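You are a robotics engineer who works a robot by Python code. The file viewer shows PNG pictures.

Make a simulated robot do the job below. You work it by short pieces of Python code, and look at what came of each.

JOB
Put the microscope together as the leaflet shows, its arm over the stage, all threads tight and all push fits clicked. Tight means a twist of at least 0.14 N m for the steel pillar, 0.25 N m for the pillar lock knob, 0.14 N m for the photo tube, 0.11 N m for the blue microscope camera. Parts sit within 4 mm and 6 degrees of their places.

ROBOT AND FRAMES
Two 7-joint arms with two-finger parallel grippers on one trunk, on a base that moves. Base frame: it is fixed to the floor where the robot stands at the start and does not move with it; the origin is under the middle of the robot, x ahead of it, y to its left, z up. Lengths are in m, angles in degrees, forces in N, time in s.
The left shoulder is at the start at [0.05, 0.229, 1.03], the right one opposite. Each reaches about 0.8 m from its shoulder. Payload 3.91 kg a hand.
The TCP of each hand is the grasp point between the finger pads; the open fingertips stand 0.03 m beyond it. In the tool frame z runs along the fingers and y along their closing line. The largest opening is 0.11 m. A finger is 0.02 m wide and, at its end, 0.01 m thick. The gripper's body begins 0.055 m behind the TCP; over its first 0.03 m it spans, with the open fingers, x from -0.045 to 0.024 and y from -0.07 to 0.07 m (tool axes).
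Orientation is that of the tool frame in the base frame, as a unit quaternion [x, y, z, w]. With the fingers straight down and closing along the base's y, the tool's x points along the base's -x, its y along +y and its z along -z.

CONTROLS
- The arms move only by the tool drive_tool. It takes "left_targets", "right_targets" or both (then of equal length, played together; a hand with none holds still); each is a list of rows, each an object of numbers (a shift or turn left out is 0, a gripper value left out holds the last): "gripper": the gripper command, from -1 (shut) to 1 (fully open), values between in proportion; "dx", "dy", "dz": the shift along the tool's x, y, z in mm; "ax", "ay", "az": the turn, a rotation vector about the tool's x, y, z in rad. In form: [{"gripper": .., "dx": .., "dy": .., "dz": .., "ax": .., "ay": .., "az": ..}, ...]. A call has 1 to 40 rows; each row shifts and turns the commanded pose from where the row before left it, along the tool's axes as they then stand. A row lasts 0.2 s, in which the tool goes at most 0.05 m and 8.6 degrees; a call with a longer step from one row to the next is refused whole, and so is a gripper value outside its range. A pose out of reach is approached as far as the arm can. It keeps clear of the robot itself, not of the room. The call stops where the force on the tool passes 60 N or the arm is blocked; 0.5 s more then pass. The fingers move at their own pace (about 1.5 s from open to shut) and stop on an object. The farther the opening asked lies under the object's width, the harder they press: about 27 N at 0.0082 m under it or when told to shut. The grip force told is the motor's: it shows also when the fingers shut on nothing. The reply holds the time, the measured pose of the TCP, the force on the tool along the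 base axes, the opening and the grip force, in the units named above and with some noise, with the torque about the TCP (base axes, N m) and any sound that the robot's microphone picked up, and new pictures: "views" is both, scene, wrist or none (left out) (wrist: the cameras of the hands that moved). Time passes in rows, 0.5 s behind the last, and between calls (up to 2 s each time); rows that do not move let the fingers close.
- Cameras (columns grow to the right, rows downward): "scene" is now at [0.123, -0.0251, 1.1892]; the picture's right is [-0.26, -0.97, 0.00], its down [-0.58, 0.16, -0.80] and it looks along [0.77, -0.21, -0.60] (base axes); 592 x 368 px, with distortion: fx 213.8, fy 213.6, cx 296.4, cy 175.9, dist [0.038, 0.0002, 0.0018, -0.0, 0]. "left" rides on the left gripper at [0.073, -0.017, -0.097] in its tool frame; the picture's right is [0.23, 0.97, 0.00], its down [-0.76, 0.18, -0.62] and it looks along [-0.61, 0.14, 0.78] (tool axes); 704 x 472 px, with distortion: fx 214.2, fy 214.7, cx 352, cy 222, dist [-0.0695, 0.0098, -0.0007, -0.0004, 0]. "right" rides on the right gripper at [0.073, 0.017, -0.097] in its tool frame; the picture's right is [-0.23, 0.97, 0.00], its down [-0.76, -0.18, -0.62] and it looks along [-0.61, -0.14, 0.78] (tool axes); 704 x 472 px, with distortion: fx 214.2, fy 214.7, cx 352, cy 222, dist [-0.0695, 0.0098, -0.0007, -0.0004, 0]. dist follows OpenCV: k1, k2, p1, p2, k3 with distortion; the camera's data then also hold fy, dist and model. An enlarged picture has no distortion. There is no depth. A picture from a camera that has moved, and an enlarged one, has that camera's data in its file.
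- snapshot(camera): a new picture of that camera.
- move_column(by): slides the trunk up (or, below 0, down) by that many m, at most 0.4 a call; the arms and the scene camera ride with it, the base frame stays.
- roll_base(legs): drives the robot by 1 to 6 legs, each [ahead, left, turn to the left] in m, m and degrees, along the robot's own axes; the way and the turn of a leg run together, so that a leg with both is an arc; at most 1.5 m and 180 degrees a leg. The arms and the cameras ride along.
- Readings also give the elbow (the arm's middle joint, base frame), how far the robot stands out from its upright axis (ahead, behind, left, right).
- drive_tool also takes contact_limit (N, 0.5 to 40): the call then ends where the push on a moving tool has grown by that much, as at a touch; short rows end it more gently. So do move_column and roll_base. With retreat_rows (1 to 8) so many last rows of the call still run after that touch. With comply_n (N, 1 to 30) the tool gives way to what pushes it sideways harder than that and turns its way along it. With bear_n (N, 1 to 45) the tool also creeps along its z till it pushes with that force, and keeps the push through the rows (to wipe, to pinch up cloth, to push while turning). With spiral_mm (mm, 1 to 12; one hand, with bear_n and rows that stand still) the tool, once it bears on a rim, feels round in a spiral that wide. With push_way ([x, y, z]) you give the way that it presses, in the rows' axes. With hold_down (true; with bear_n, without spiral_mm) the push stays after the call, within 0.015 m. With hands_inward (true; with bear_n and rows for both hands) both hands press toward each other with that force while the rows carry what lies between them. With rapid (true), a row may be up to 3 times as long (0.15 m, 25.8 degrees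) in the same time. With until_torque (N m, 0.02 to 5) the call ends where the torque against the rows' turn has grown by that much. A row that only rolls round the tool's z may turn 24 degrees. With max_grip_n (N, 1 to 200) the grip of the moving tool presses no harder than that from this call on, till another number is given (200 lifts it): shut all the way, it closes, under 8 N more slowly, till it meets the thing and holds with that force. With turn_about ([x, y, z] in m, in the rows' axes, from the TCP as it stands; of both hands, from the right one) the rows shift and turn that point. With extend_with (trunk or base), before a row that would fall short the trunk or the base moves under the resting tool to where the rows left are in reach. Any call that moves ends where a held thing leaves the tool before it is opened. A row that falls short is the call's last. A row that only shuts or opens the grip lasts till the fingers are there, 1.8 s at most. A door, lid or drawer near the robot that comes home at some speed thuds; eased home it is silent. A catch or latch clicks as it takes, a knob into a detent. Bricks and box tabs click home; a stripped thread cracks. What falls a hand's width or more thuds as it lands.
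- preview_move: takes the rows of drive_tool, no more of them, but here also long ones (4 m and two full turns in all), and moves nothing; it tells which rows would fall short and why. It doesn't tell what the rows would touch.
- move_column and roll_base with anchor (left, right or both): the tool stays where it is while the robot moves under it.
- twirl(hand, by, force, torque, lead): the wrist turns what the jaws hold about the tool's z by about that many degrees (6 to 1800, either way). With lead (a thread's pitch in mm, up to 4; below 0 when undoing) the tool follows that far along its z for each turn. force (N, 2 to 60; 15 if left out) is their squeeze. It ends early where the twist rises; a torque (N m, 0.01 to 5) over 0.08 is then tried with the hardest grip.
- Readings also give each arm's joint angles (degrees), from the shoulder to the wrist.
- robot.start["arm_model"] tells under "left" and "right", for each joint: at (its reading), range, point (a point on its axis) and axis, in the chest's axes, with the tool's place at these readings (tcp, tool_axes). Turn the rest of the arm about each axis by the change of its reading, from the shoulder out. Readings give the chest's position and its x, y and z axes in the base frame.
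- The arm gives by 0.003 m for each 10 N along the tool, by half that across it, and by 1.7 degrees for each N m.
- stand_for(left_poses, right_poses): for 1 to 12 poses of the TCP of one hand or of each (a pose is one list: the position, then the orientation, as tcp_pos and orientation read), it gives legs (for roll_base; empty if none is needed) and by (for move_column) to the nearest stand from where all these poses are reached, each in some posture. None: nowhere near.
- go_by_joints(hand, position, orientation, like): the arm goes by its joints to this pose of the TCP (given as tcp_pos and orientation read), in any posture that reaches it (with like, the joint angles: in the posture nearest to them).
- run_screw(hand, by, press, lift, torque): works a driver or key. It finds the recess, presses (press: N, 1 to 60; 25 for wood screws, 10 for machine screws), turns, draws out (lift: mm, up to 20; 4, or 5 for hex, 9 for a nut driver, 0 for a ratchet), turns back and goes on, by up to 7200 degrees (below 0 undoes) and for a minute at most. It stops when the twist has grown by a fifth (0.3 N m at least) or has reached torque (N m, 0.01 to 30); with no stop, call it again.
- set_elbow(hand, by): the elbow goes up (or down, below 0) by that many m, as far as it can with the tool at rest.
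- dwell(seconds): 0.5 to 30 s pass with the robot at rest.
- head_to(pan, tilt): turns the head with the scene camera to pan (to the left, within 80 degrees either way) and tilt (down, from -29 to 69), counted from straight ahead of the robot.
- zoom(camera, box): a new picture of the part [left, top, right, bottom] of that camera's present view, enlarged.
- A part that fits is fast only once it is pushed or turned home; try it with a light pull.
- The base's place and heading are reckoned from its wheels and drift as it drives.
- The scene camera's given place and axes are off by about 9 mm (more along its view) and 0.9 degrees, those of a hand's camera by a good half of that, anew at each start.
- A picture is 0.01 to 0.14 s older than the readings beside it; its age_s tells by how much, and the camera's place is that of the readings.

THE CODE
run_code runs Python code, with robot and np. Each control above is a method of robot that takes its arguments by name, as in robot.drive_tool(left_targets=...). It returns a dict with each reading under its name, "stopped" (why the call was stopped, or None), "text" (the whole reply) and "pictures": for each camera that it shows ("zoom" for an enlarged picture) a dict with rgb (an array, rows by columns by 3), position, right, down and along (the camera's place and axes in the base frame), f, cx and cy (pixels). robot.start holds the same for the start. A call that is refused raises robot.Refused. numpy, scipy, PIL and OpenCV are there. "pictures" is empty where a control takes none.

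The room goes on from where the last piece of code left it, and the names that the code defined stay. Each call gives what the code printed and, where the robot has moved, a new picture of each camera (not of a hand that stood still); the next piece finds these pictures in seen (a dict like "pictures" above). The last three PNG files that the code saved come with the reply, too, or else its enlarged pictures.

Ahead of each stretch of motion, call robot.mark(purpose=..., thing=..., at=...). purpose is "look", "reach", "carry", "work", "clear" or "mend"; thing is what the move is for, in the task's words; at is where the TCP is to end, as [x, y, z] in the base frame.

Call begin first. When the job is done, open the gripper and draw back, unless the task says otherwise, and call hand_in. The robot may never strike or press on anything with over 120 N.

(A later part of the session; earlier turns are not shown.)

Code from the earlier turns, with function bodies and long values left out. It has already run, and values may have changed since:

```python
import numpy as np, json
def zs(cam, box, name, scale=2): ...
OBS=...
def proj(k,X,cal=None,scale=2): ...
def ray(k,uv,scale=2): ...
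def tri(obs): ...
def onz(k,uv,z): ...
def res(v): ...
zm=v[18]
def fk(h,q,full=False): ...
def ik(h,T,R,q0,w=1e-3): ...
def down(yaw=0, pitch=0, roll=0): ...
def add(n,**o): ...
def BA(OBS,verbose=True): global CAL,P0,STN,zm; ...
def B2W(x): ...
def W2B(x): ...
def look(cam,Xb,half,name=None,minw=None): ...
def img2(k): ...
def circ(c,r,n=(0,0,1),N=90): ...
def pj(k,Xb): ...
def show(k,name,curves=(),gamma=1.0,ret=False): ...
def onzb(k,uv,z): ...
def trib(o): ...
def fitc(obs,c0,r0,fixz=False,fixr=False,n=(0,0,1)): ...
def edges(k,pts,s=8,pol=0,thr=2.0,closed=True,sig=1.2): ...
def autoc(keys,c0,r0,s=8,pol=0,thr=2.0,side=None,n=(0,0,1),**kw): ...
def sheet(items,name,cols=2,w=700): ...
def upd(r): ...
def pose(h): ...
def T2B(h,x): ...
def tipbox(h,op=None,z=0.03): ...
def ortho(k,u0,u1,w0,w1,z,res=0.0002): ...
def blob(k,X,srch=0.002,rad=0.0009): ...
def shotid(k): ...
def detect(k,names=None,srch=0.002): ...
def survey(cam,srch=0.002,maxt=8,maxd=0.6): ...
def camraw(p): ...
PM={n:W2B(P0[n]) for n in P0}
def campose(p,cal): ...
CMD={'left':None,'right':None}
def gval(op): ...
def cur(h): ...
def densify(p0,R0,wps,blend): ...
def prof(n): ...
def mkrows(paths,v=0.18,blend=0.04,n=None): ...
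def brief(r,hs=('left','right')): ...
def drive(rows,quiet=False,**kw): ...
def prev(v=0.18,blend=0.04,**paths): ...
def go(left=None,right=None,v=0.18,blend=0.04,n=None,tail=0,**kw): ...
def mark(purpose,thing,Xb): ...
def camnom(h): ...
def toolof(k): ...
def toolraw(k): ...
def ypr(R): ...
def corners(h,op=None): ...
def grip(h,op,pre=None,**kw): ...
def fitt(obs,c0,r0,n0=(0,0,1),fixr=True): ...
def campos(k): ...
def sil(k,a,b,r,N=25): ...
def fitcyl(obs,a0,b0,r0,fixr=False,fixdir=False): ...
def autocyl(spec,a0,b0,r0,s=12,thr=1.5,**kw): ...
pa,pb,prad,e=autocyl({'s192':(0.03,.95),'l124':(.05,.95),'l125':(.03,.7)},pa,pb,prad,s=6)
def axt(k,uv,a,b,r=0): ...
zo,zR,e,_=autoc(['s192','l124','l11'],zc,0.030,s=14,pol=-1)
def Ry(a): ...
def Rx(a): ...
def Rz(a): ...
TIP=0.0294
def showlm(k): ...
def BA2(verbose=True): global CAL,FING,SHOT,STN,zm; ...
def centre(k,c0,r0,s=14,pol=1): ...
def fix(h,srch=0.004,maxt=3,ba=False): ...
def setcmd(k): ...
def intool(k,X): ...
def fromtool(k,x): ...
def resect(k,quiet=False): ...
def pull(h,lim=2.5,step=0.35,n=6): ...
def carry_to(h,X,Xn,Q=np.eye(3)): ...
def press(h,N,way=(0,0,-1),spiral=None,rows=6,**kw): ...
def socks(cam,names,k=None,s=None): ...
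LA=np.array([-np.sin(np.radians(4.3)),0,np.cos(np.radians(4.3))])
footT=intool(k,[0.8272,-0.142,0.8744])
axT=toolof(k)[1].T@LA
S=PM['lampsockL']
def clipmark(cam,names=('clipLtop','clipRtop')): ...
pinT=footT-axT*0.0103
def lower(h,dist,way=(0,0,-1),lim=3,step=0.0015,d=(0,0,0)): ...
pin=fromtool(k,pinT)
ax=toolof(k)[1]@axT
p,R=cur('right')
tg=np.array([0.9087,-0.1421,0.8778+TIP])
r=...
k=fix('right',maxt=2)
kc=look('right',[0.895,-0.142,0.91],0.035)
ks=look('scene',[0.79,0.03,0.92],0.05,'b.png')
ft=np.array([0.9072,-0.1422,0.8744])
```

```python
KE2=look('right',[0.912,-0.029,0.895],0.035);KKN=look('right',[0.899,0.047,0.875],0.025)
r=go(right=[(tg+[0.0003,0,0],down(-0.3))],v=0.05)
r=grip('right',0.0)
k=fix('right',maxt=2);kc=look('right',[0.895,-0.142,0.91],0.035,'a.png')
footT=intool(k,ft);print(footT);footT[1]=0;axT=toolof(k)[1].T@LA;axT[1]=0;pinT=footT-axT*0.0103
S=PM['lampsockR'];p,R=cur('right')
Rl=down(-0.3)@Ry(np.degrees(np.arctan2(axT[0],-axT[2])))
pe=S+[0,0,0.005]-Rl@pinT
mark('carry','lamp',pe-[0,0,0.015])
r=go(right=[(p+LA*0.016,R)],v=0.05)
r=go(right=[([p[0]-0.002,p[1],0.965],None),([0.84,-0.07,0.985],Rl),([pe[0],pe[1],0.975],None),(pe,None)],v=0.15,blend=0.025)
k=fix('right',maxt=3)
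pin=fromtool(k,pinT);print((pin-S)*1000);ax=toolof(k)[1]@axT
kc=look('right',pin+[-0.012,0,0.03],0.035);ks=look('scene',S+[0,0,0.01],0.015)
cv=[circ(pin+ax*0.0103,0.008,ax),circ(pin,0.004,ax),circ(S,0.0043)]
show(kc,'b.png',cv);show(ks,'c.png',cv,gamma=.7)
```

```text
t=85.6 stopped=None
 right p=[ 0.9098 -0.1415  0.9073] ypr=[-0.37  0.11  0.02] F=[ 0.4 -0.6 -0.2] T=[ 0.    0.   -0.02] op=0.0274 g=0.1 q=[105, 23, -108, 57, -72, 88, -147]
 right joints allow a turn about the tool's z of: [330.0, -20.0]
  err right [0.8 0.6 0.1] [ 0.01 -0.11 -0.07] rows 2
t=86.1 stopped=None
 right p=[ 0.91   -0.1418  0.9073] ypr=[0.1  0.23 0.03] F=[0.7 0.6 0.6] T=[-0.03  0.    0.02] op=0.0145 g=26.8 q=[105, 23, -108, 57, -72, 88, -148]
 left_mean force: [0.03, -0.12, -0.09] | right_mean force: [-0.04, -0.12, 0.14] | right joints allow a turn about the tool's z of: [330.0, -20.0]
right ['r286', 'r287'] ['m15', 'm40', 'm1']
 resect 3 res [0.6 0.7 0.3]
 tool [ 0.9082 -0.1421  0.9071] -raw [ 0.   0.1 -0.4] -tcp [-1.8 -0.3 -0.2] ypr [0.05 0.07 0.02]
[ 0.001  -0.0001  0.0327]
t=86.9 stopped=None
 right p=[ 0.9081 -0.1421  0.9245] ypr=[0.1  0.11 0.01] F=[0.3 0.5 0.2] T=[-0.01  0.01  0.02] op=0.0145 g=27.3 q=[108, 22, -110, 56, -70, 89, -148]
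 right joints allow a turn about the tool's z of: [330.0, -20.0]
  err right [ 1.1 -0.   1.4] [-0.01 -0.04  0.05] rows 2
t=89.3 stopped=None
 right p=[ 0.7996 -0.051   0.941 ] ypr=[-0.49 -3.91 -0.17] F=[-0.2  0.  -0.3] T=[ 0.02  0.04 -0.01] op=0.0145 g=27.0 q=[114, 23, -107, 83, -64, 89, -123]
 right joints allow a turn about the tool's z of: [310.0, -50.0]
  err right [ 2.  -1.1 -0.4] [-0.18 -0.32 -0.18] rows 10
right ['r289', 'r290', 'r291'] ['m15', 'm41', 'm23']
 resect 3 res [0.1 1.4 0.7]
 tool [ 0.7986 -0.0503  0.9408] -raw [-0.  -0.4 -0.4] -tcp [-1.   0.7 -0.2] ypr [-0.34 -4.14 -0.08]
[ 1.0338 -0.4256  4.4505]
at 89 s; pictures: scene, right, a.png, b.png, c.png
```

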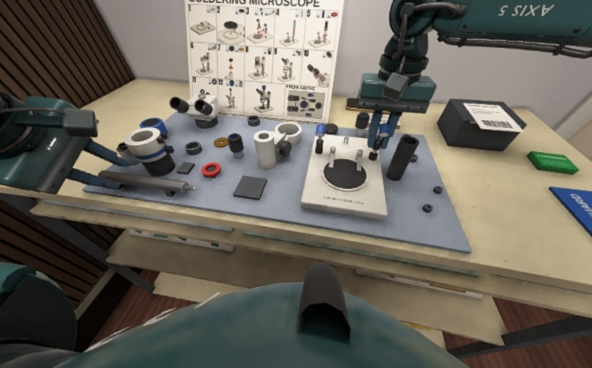

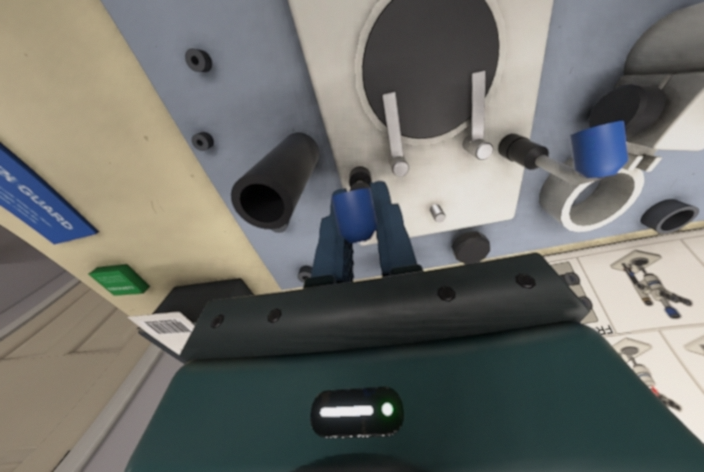

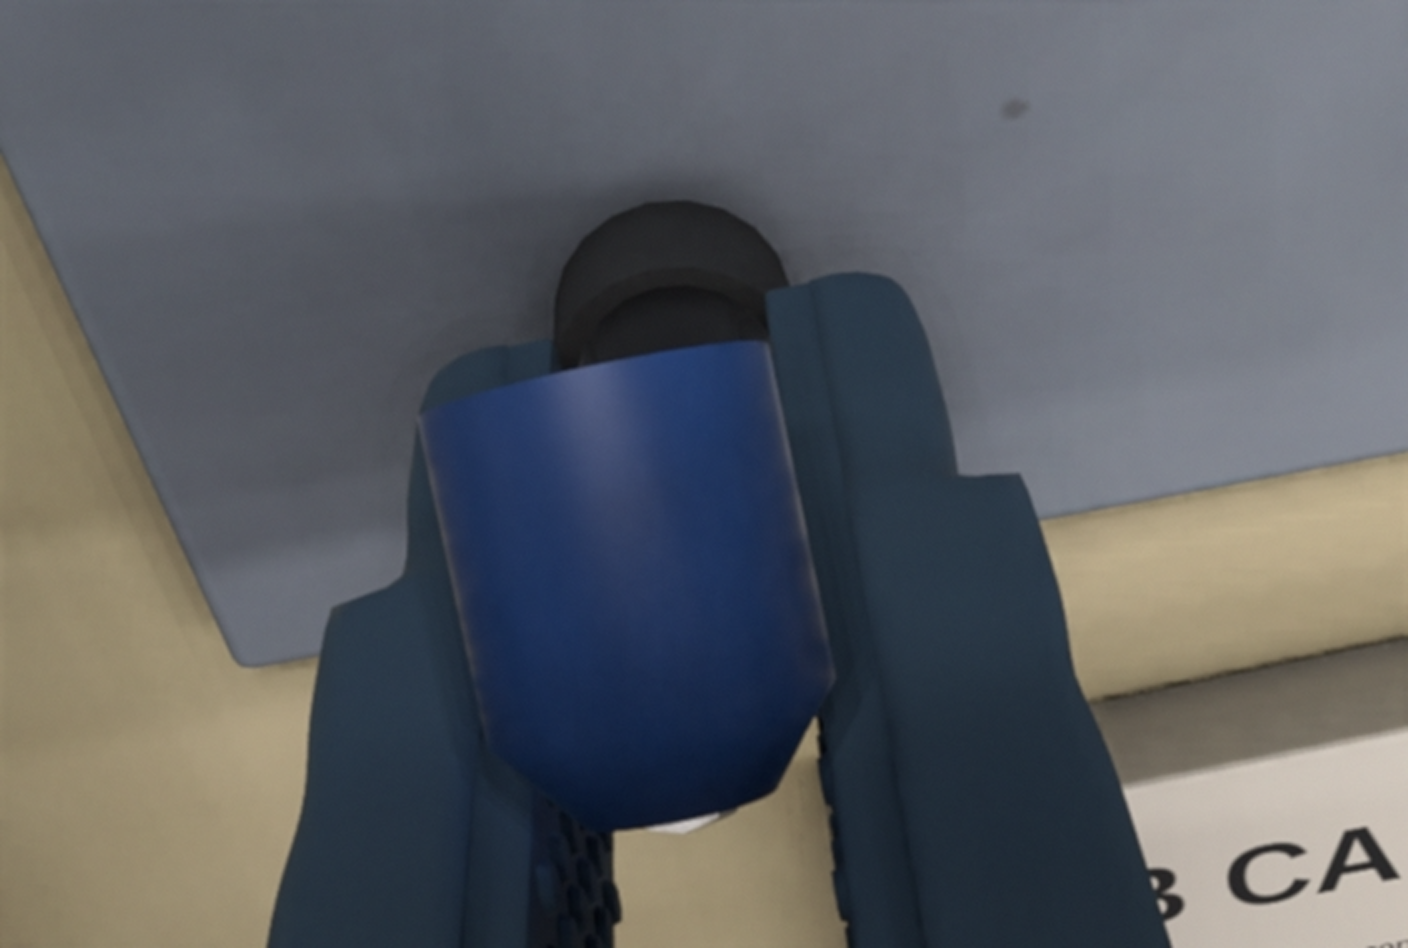

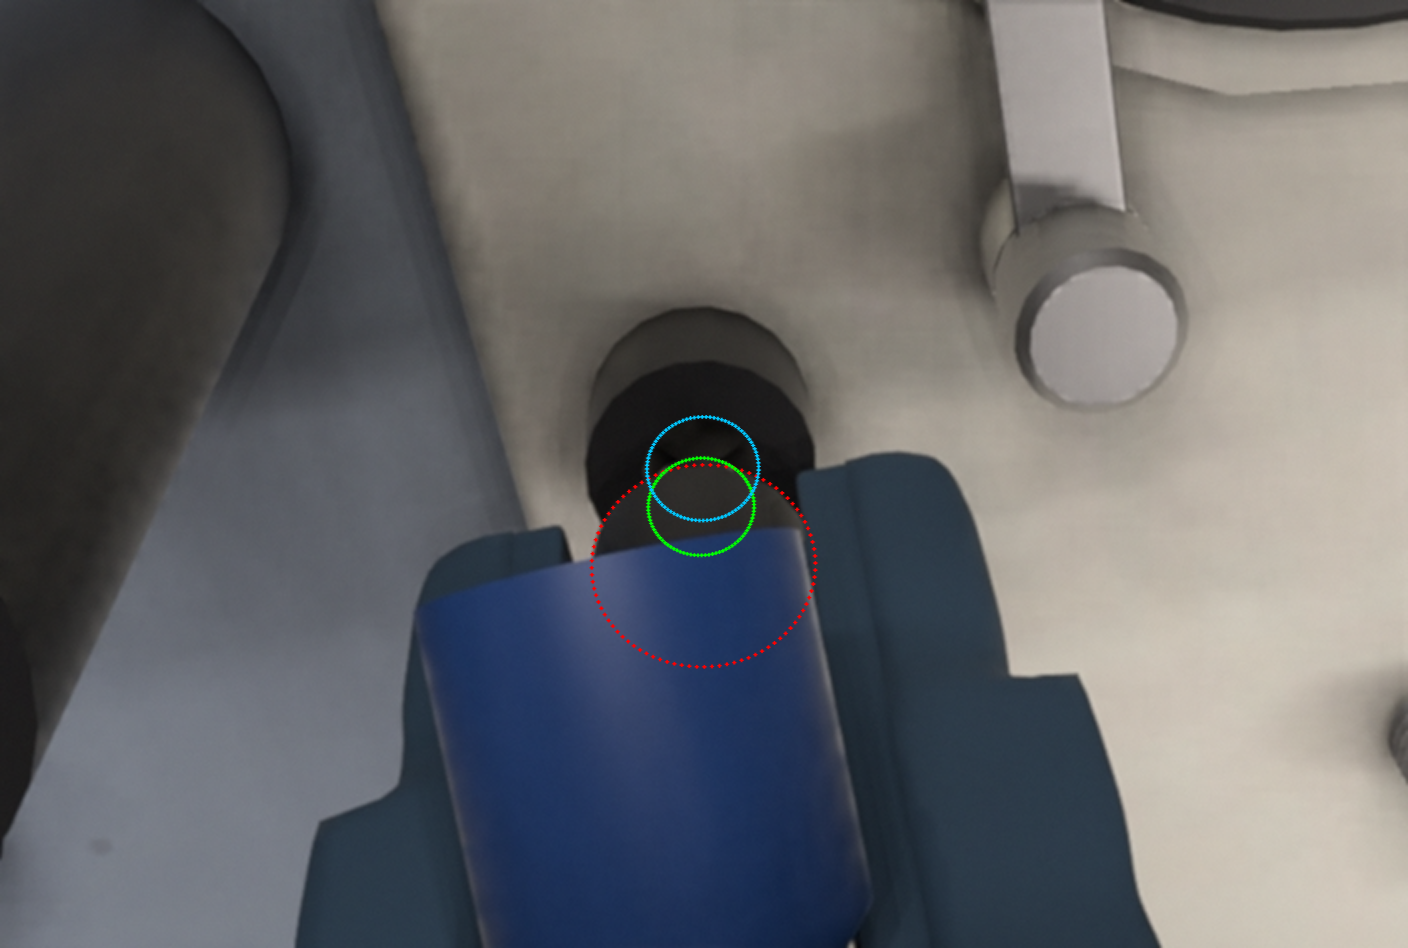

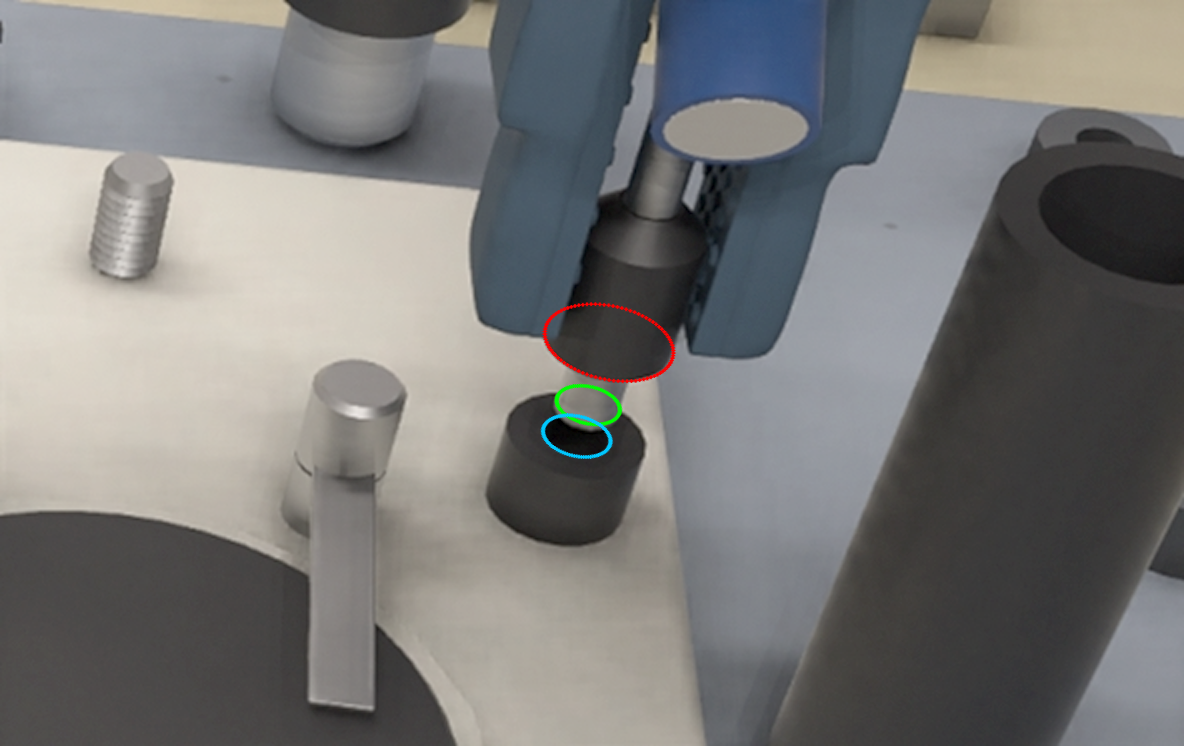

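```python
OBS['clipRtop'][kc]=(1105,336)
mark('work','lamp',cur('right')[0]-[0,0,0.014])
r=lower('right',0.0085,d=(-0.0009,0.0006,0))
if not r['stopped']: r=press('right',12,spiral=1)
k=fix('right',maxt=3)
pin=fromtool(k,pinT);print((pin-S)*1000);ax=toolof(k)[1]@axT
ks=look('scene',S+[0,0,0.015],0.015)
show(ks,'c.png',[circ(pin+ax*0.0103,0.008,ax)],gamma=.6)
```

```text
t=90.9 stopped=stopped in row 6 (right hand): the force on the tool changed by as much as was asked; the commanded pose now lies on the row's line, as far along as the tool got
 right p=[ 0.7981 -0.05    0.9381] ypr=[-0.38 -4.02 -0.19] F=[ 1.1 -0.6  1. ] T=[-0.   -0.02 -0.01] op=0.0145 g=27.2 q=[113, 23, -107, 84, -65, 88, -123]
 right joints allow a turn about the tool's z of: [310.0, -50.0] | stopped in row 6 (right hand): the force on the tool changed by as much as was asked; the commanded pose now lies on the row's line, as far along as the tool got
  went mm 2.7
right ['r294', 'r295', 'r296'] ['m15', 'm41', 'm23']
 resect 3 res [0.2 1.4 0.5]
 tool [ 0.7968 -0.0492  0.9376] -raw [ 0.8 -0.3  0.5] -tcp [-1.3  0.8 -0.5] ypr [-0.36 -4.06 -0.23]
[-0.719   0.6434  1.1879]
at 91 s; pictures: scene, right, c.png
```

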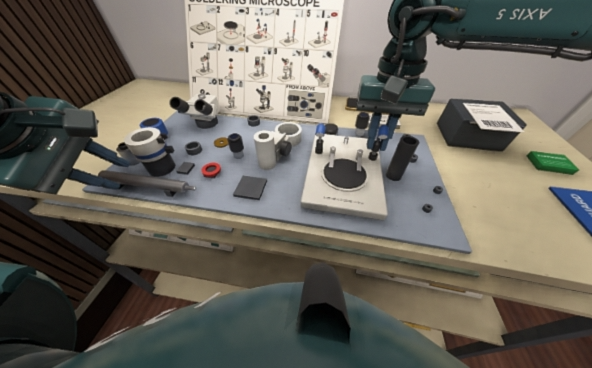

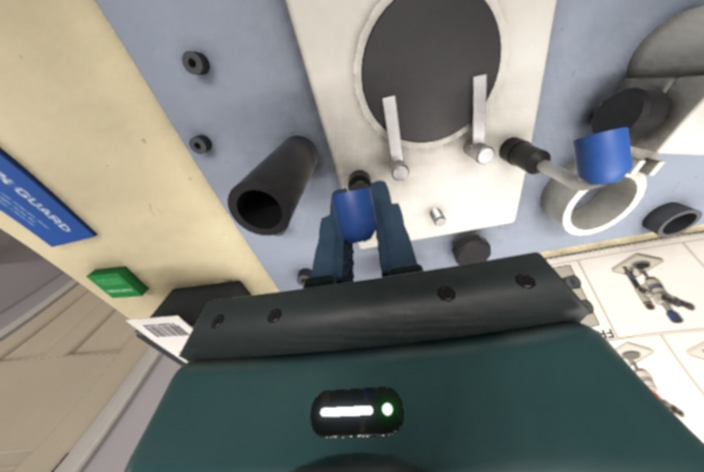

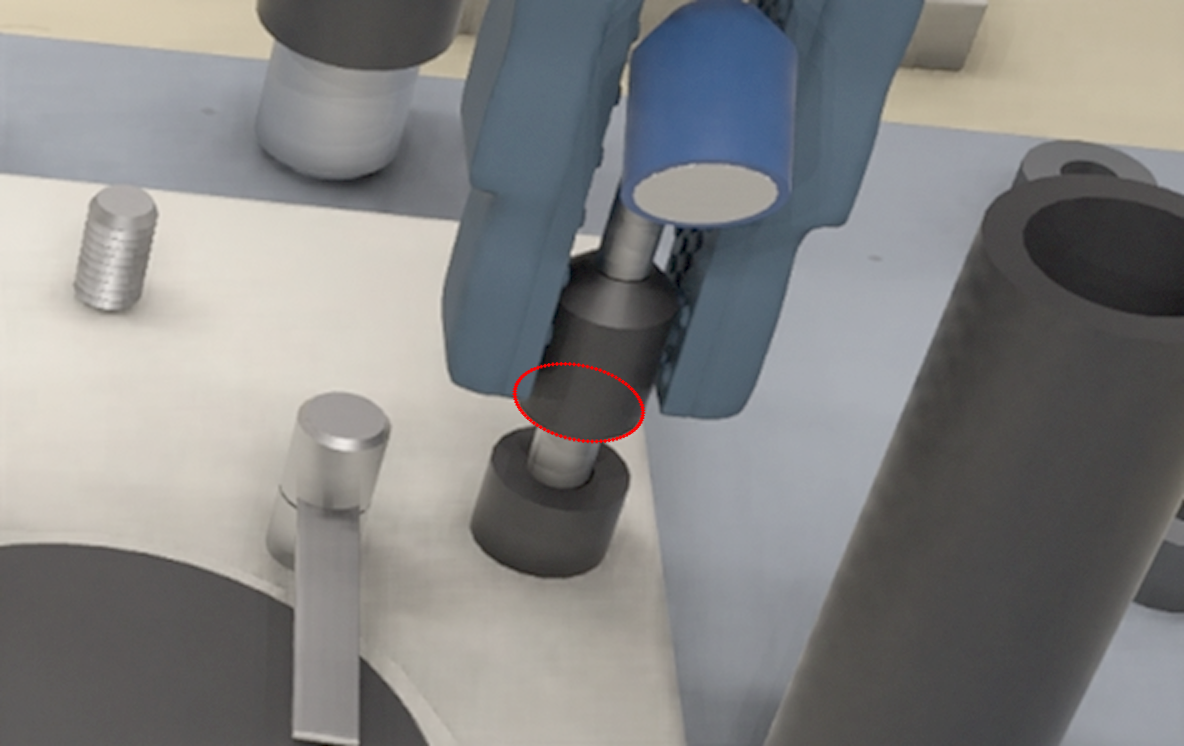

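```python
r=lower('right',0.006,d=(0.0007,-0.0005,0.0005),lim=4,step=0.001)
if not r['stopped']: r=press('right',12,spiral=1)
k=fix('right',maxt=3)
pin=fromtool(k,pinT);print((pin-S)*1000);ax=toolof(k)[1]@axT
ks=look('scene',S+[0,0,0.015],0.015)
show(ks,'c.png',[circ(pin+ax*0.0103,0.008,ax)],gamma=.6)
```

```text
t=92.3 stopped=stopped in row 4 (right hand): the force on the tool changed by as much as was asked; the commanded pose now lies on the row's line, as far along as the tool got
 right p=[ 0.7979 -0.0496  0.9384] ypr=[-0.38 -3.91 -0.17] F=[ 0.9 -0.3  0.6] T=[-0.01 -0.07  0.  ] op=0.0145 g=27.8 q=[113, 23, -106, 84, -65, 88, -123]
 right joints allow a turn about the tool's z of: [310.0, -50.0] | stopped in row 4 (right hand): the force on the tool changed by as much as was asked; the commanded pose now lies on the row's line, as far along as the tool got
  went mm -0.8
right ['r298', 'r299', 'r300'] ['m15', 'm41', 'm23']
 resect 3 res [0.4 1.7 0.5]
 tool [ 0.7966 -0.0489  0.9379] -raw [ 0.9 -0.3  0.5] -tcp [-1.3  0.8 -0.5] ypr [-0.35 -4.09 -0.23]
[-0.9114  0.9593  1.55  ]
at 92 s; pictures: scene, c.png
```

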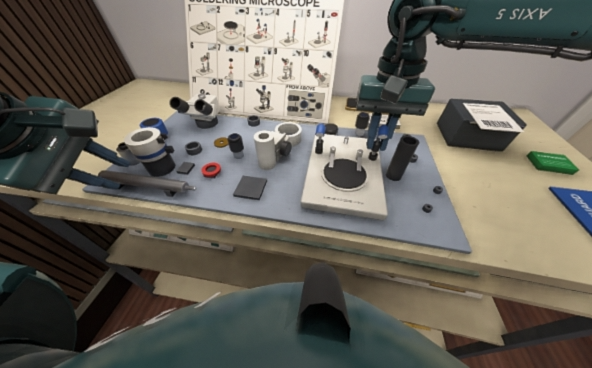

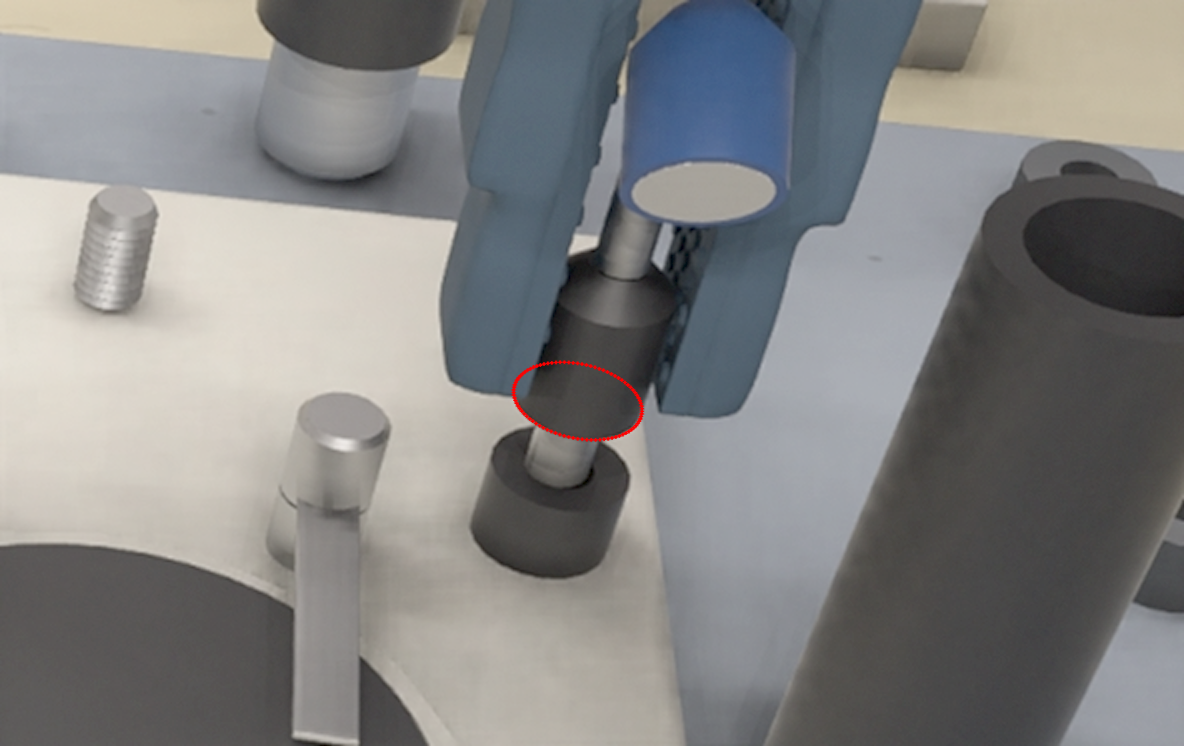

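```python
p,R=cur('right');b=R.T@np.array([0.0009,-0.0009,0])*1000;w=R.T@np.array([0,0,-1.])
rows=[dict(dx=float(b[0]/2),dy=float(b[1]/2),dz=float(b[2]/2))]*2+[dict(dz=0.0)]*5
r=drive({'right':rows},bear_n=4,comply_n=1,push_way=[float(x) for x in w])
k=fix('right',maxt=3)
pin=fromtool(k,pinT);print((pin-S)*1000);ax=toolof(k)[1]@axT
ks=look('scene',S+[0,0,0.015],0.015)
show(ks,'c.png',[circ(pin+ax*0.0103,0.008,ax)],gamma=.6)
```

```text
t=94.1 stopped=None
 right p=[ 0.7972 -0.0493  0.9299] ypr=[-0.49 -3.91 -0.17] F=[ 0.2 -0.  -0.5] T=[-0.01 -0.02  0.04] op=0.0145 g=27.0 q=[113, 23, -107, 84, -65, 88, -123]
 left_mean force: [0.06, 0.0, -0.21] | right_mean force: [0.7, -0.55, 0.2] | right joints allow a turn about the tool's z of: [310.0, -50.0]
right ['r302', 'r303', 'r304'] ['m15', 'm41', 'm23']
 resect 3 res [0.9 1.8 0.6]
 tool [ 0.7969 -0.0494  0.931 ] -raw [0.7 0.6 1.4] -tcp [-0.4 -0.2  1.1] ypr [-0.38 -4.05 -0.16]
[-0.613   0.4464 -5.4444]
at 94 s; pictures: scene, right, c.png
```

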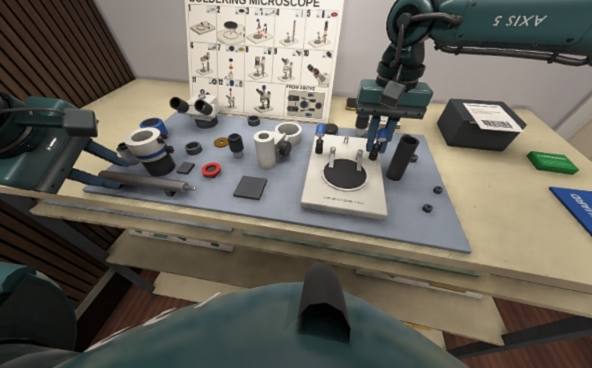

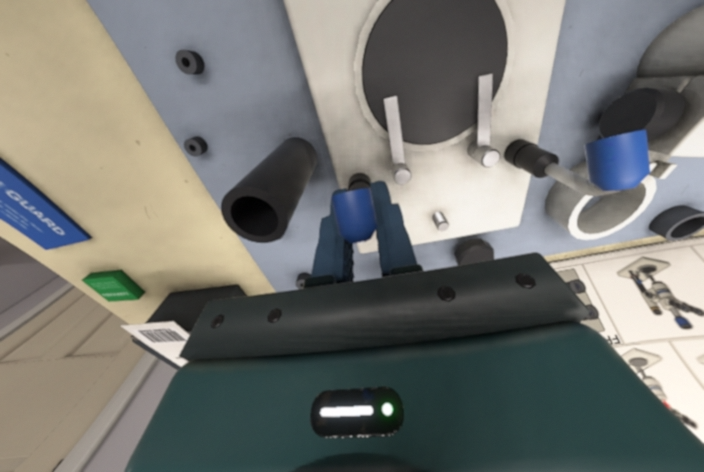

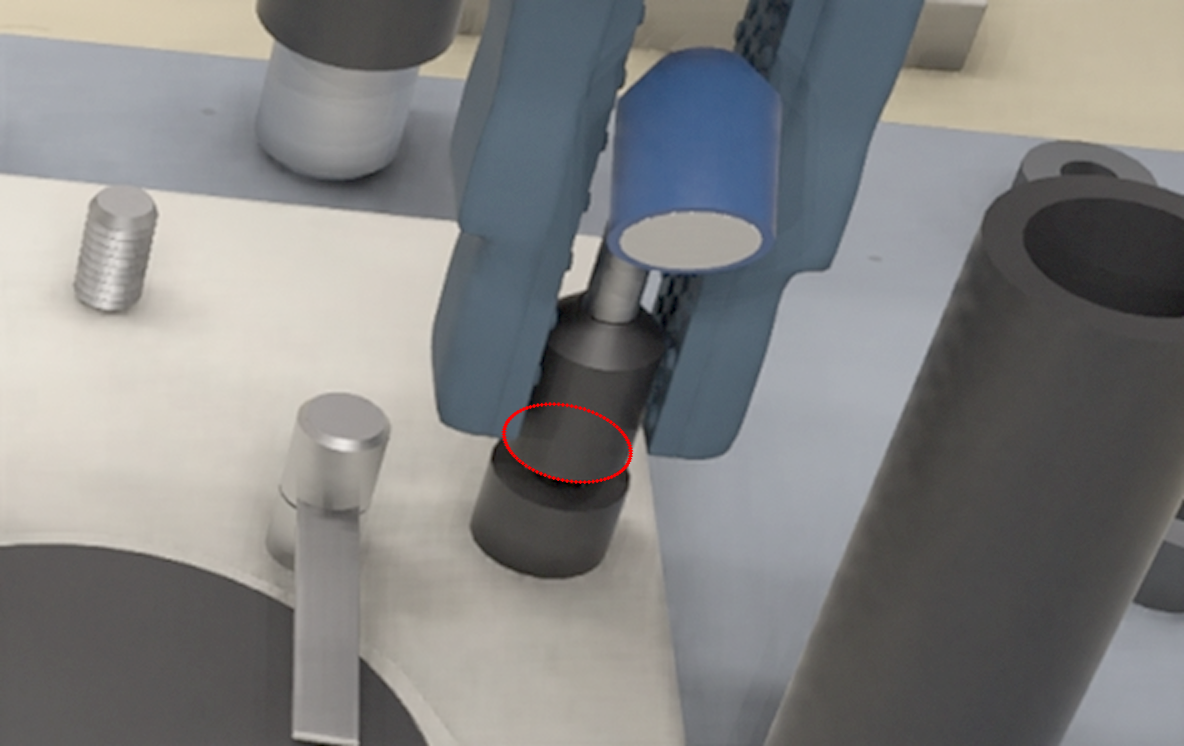

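```python
r=press('right',12,spiral=1)
k=fix('right',maxt=3)
pin=fromtool(k,pinT);print((pin-S)*1000);ax=toolof(k)[1]@axT
ks=look('scene',S+[0,0,0.015],0.015)
show(ks,'c.png',[circ(pin+ax*0.0103,0.008,ax)],gamma=.6)
```

```text
t=95.8 stopped=stopped in row 6 (right hand): it sank and bears again, or is held from two sides; the commanded pose is now the measured one
 right p=[ 0.7978 -0.0495  0.9268] ypr=[-0.26 -4.26 -0.1 ] F=[-2.7 -1.6  0.3] T=[0.   0.06 0.  ] op=0.0145 g=27.5 q=[112, 23, -107, 84, -66, 88, -123]
 left_mean force: [0.18, -0.06, -0.04] | right_mean force: [-0.08, -1.38, 5.86] | right joints allow a turn about the tool's z of: [310.0, -50.0] | the right tool went since the first touch: [0.0005, -0.0006, -0.0008] | heard: snap | stopped in row 6 (right hand): it sank and bears again, or is held from two sides; the commanded pose is now the measured one
right ['r306', 'r307', 'r308'] ['m15', 'm41', 'm23']
 resect 3 res [0.7 1.3 0.3]
 tool [ 0.7975 -0.0498  0.927 ] -raw [ 1.1  0.2 -0.4] -tcp [-0.3 -0.3  0.2] ypr [-0.46 -4.46 -0.18]
[-0.2431  0.0621 -9.3705]
at 96 s; pictures: scene, right, c.png
```

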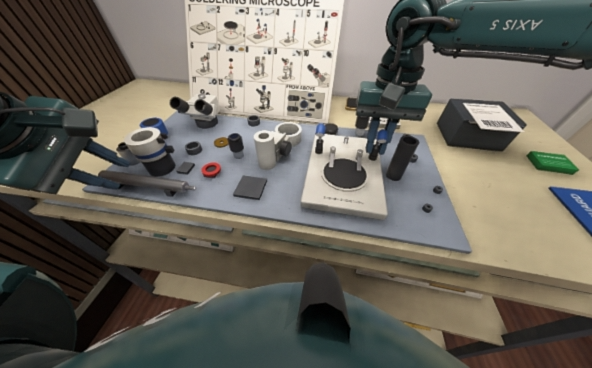

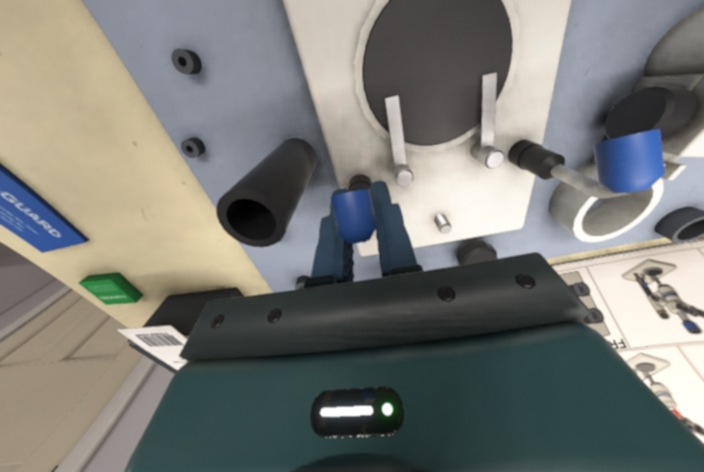

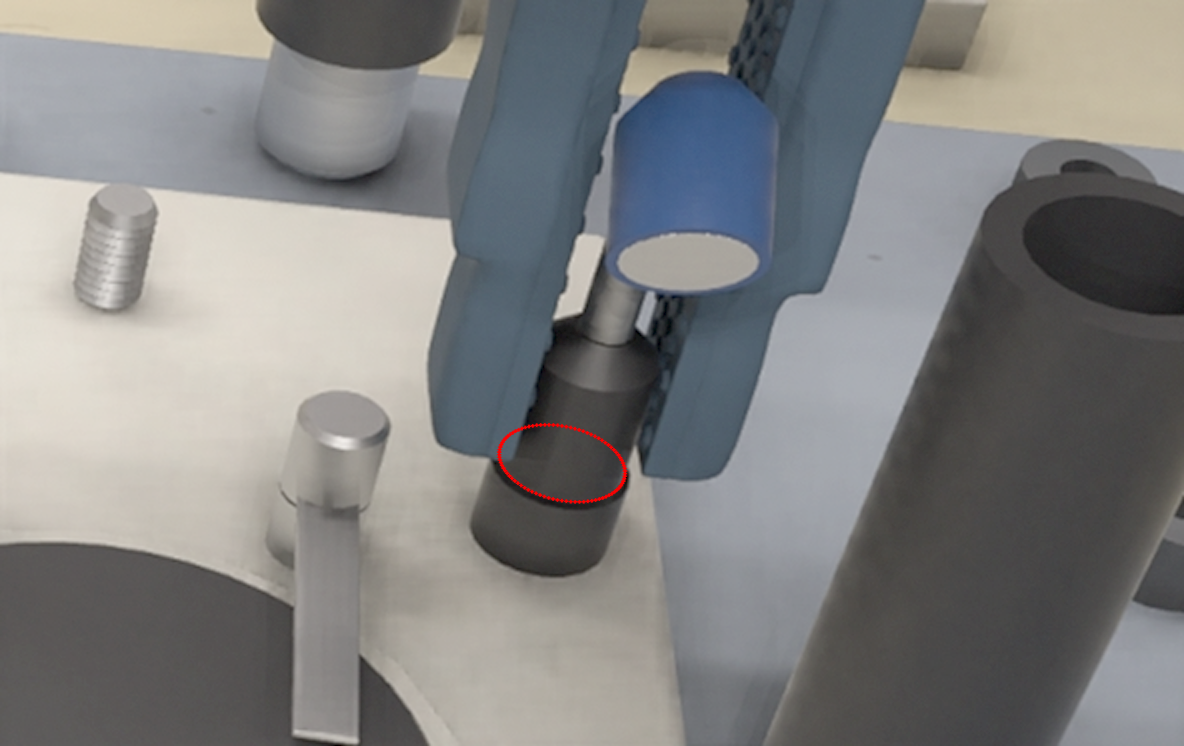

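```python
mark('clear','lamp',cur('right')[0]+[0,0,0.15])
r=drive({'right':[dict(gripper=gval(0.0235))]},quiet=True)
r=upd(robot.move_column(by=0.15,anchor='left'));CMD['left']=CMD['right']=None;brief(r);print(r['chest position'])
survey('scene',srch=0.004,maxt=5);kr=fix('right',maxt=4)
ks=look('scene',[0.78,0.008,0.92],0.07,'a.png')
kl=look('left',[0.648,0.36,0.879],0.07,'b.png')
print(ks,kl)
```

```text
t=97.4 stopped=None
 left p=[0.6149 0.4001 0.938 ] ypr=[ 89.94   0.25 -24.83] F=[-0.6 -0.2  0.1] T=[-0.02  0.03 -0.05] op=0.0299 g=0.1 q=[130, 105, -110, 144, -97, 89, -51]
 right p=[ 0.7994 -0.049   0.9543] ypr=[-0.26 -4.26 -0.1 ] F=[-0.  -0.2 -0.3] T=[-0.01  0.02 -0.03] op=0.0236 g=0.1 q=[112, 23, -107, 83, -66, 88, -123]
 left hand out of reach, approached as far as the arm can: row 1
[0.3077, -0.0374, 1.0577]
scene ['s310', 's311', 's312', 's313', 's314'] ['m23', 'm24', 'm30', 'm31', 'n2', 'm1', 'n0', 'n3', 'm41', 'm28', 'm32', 'm0', 'm3', 'n4', 'n5', 'm40']
right ['r315', 'r316', 'r317', 'r318'] ['m15', 'm41', 'm23', 'm28']
 resect 4 res [0.3 1.3 0.7 0.4]
 tool [ 0.7986 -0.0498  0.9541] -raw [1.3 0.2 0.5] -tcp [-0.9 -0.8 -0.2] ypr [-0.46 -4.38 -0.12]
s319 l320
at 97 s; pictures: scene, right, a.png, b.png
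```

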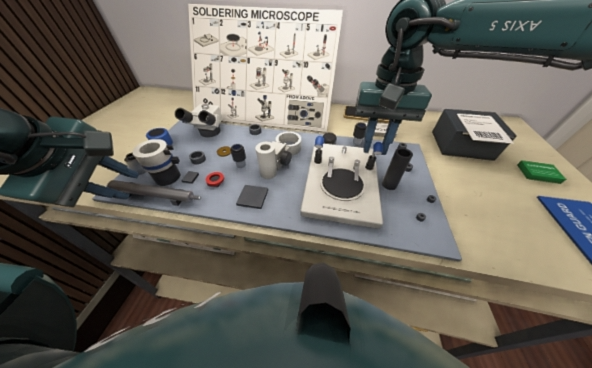

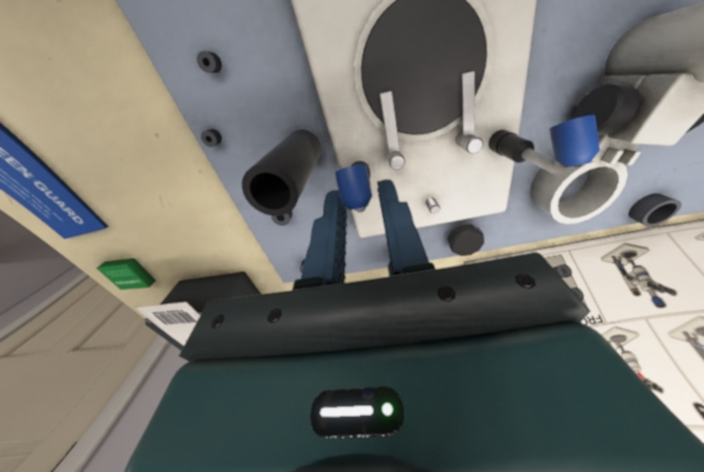

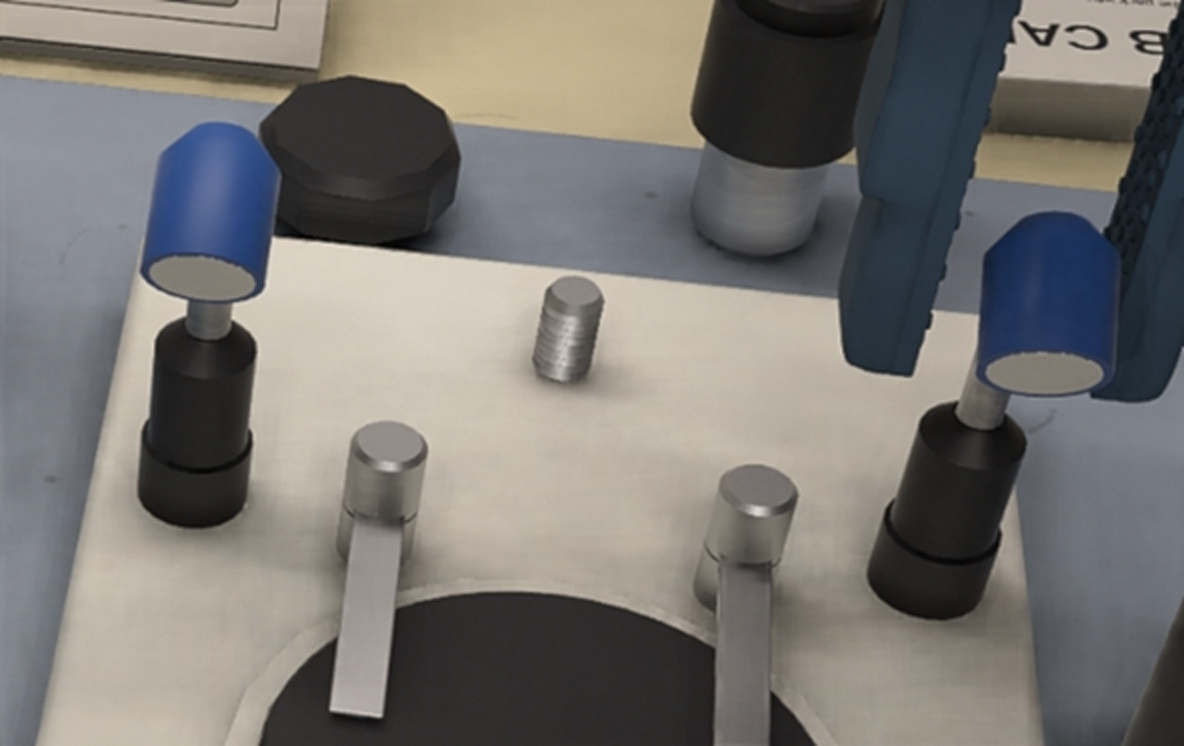

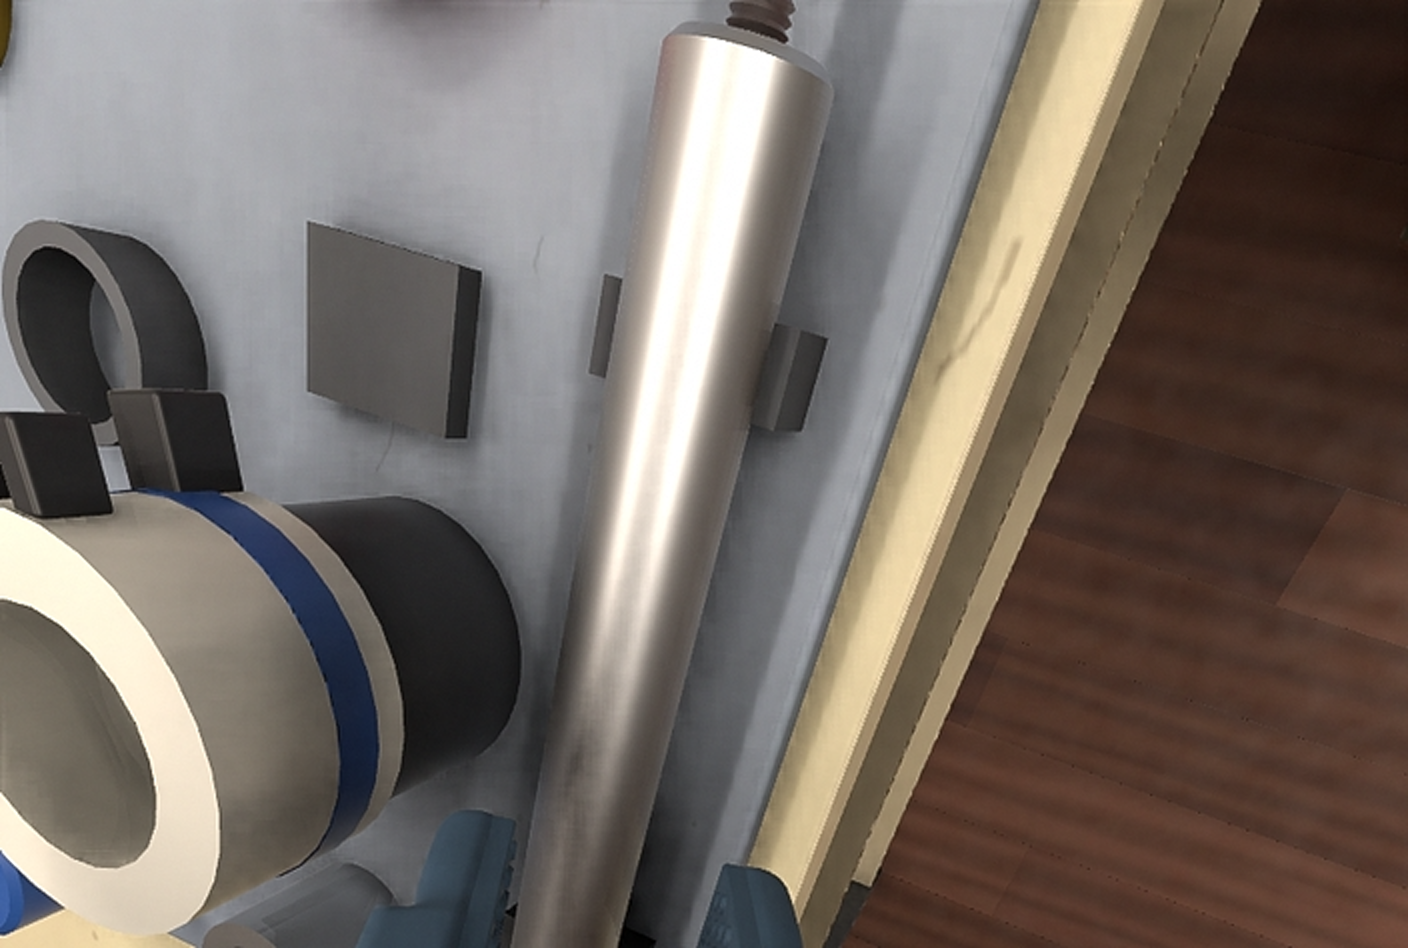

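```python
add('pl_nr',l320=(457,262),l125=(590,699),s192=(937,390))
add('pl_nl',l320=(446,437),l125=(704,729),s192=(864,377))
add('pl_fl',l320=(307,392),l125=(617,883),s192=(919,307))
add('pl_fr',l320=(307,221),l125=(508,853),s192=(994,316))
add('studtop',s319=(575,292));add('clipLtop',s319=(389,444));add('clipRtop',s319=(759,488))
k_=look('right',[0.80,0.008,0.90],0.045);show(k_,'a.png',[PM['studtop']]);print(k_)
k2=look('left',[0.70,0.42,0.93],0.05)
BA2();setcmd('l320')
print({n:PM[n] for n in PM if n.startswith('pl_') or 'top' in n})
pa,pb,prad,e=autocyl({'s192':(0.03,.9),'l124':(.05,.9),'l125':(.03,.7)},pa,pb,prad,s=8);print(pa,pb,prad,e)
print(autocyl({'l320':(.05,.5)},pa,pb,prad,s=14,fixr=True))
zo,zR,e,_=autoc(['s192','l124','l11'],zo,0.029,s=14,pol=-1);print('zoom outer',zo,zR,e)
show('l320','b.png',sil('l320',pa,pb,0.011)+[circ(zo,zR),circ([zo[0],zo[1],zm],0.0245)])
```

```text
r321
scene [  7.898    0.9068 -13.8058  12.2492   2.1284   0.7734] +- [0.6 0.6 0.6 1.1 1.1 0.8]
left [ 4.4853  1.0167  3.3271 -1.1397 -3.7275  5.4146] +- [0.2 0.2 0.3 1.  0.9 0.7]
right [-5.9179 -1.8763 -3.7424  2.0882 -3.3769  5.3679] +- [0.1 0.2 0.3 1.  0.8 0.7]
zm 0.8621 0.0004 finger [0.0096 0.0008 0.0276] cost 76.1 369 shot rms [0.5695 0.7487 0.4618 0.1929 0.2968 0.3417]
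outliers []
 tool [0.6147 0.3994 0.9399] -raw [-0.   1.6  0.2] -tcp [-0.3 -0.7  1.9] ypr [ 89.79   0.11 -24.97]
{'clip1top': array([ 0.6863, -0.1414,  0.884 ]), 'clip2top': array([ 0.7363, -0.1716,  0.884 ]), 'sleevetop': array([ 0.7668, -0.0955,  0.9531]), 'armtop': array([0.7552, 0.176 , 0.9375]), 'eye1top': array([0.7681, 0.2473, 0.919 ]), 'eye2top': array([ 0.9104, -0.0288,  0.9187]), 'cup1top': array([0.7682, 0.3566, 0.8792]), 'cup2top': array([0.9127, 0.258 , 0.8791]), 'zoomtop': array([0.6987, 0.3929, 0.9477]), 'camtop': array([0.7979, 0.4661, 0.91  ]), 'knobtop': array([0.8975, 0.0468, 0.8834]), 'studtop': array([0.8379, 0.0082, 0.8978]), 'clipLtop': array([0.7737, 0.0365, 0.9139]), 'clipRtop': array([ 0.7863, -0.0199,  0.9034]), 'pl_fl': array([0.7216, 0.3543, 0.87  ]), 'pl_fr': array([0.7213, 0.3302, 0.8703]), 'pl_nl': array([0.6918, 0.3541, 0.8697]), 'pl_nr': array([0.6915, 0.33  , 0.8704])}
[0.6462 0.305  0.8804] [0.6467 0.49   0.8805] 0.010942325496447847 0.03554997994581737
(array([0.6455, 0.305 , 0.8805]), array([0.6458, 0.49  , 0.8812]), np.float64(0.010942322833576915), np.float64(0.029705091336941145))
zoom outer [0.6994 0.3927 0.9479] 0.02898340696184284 0.23916457865995325
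at 97 s; pictures: a.png, b.png
```

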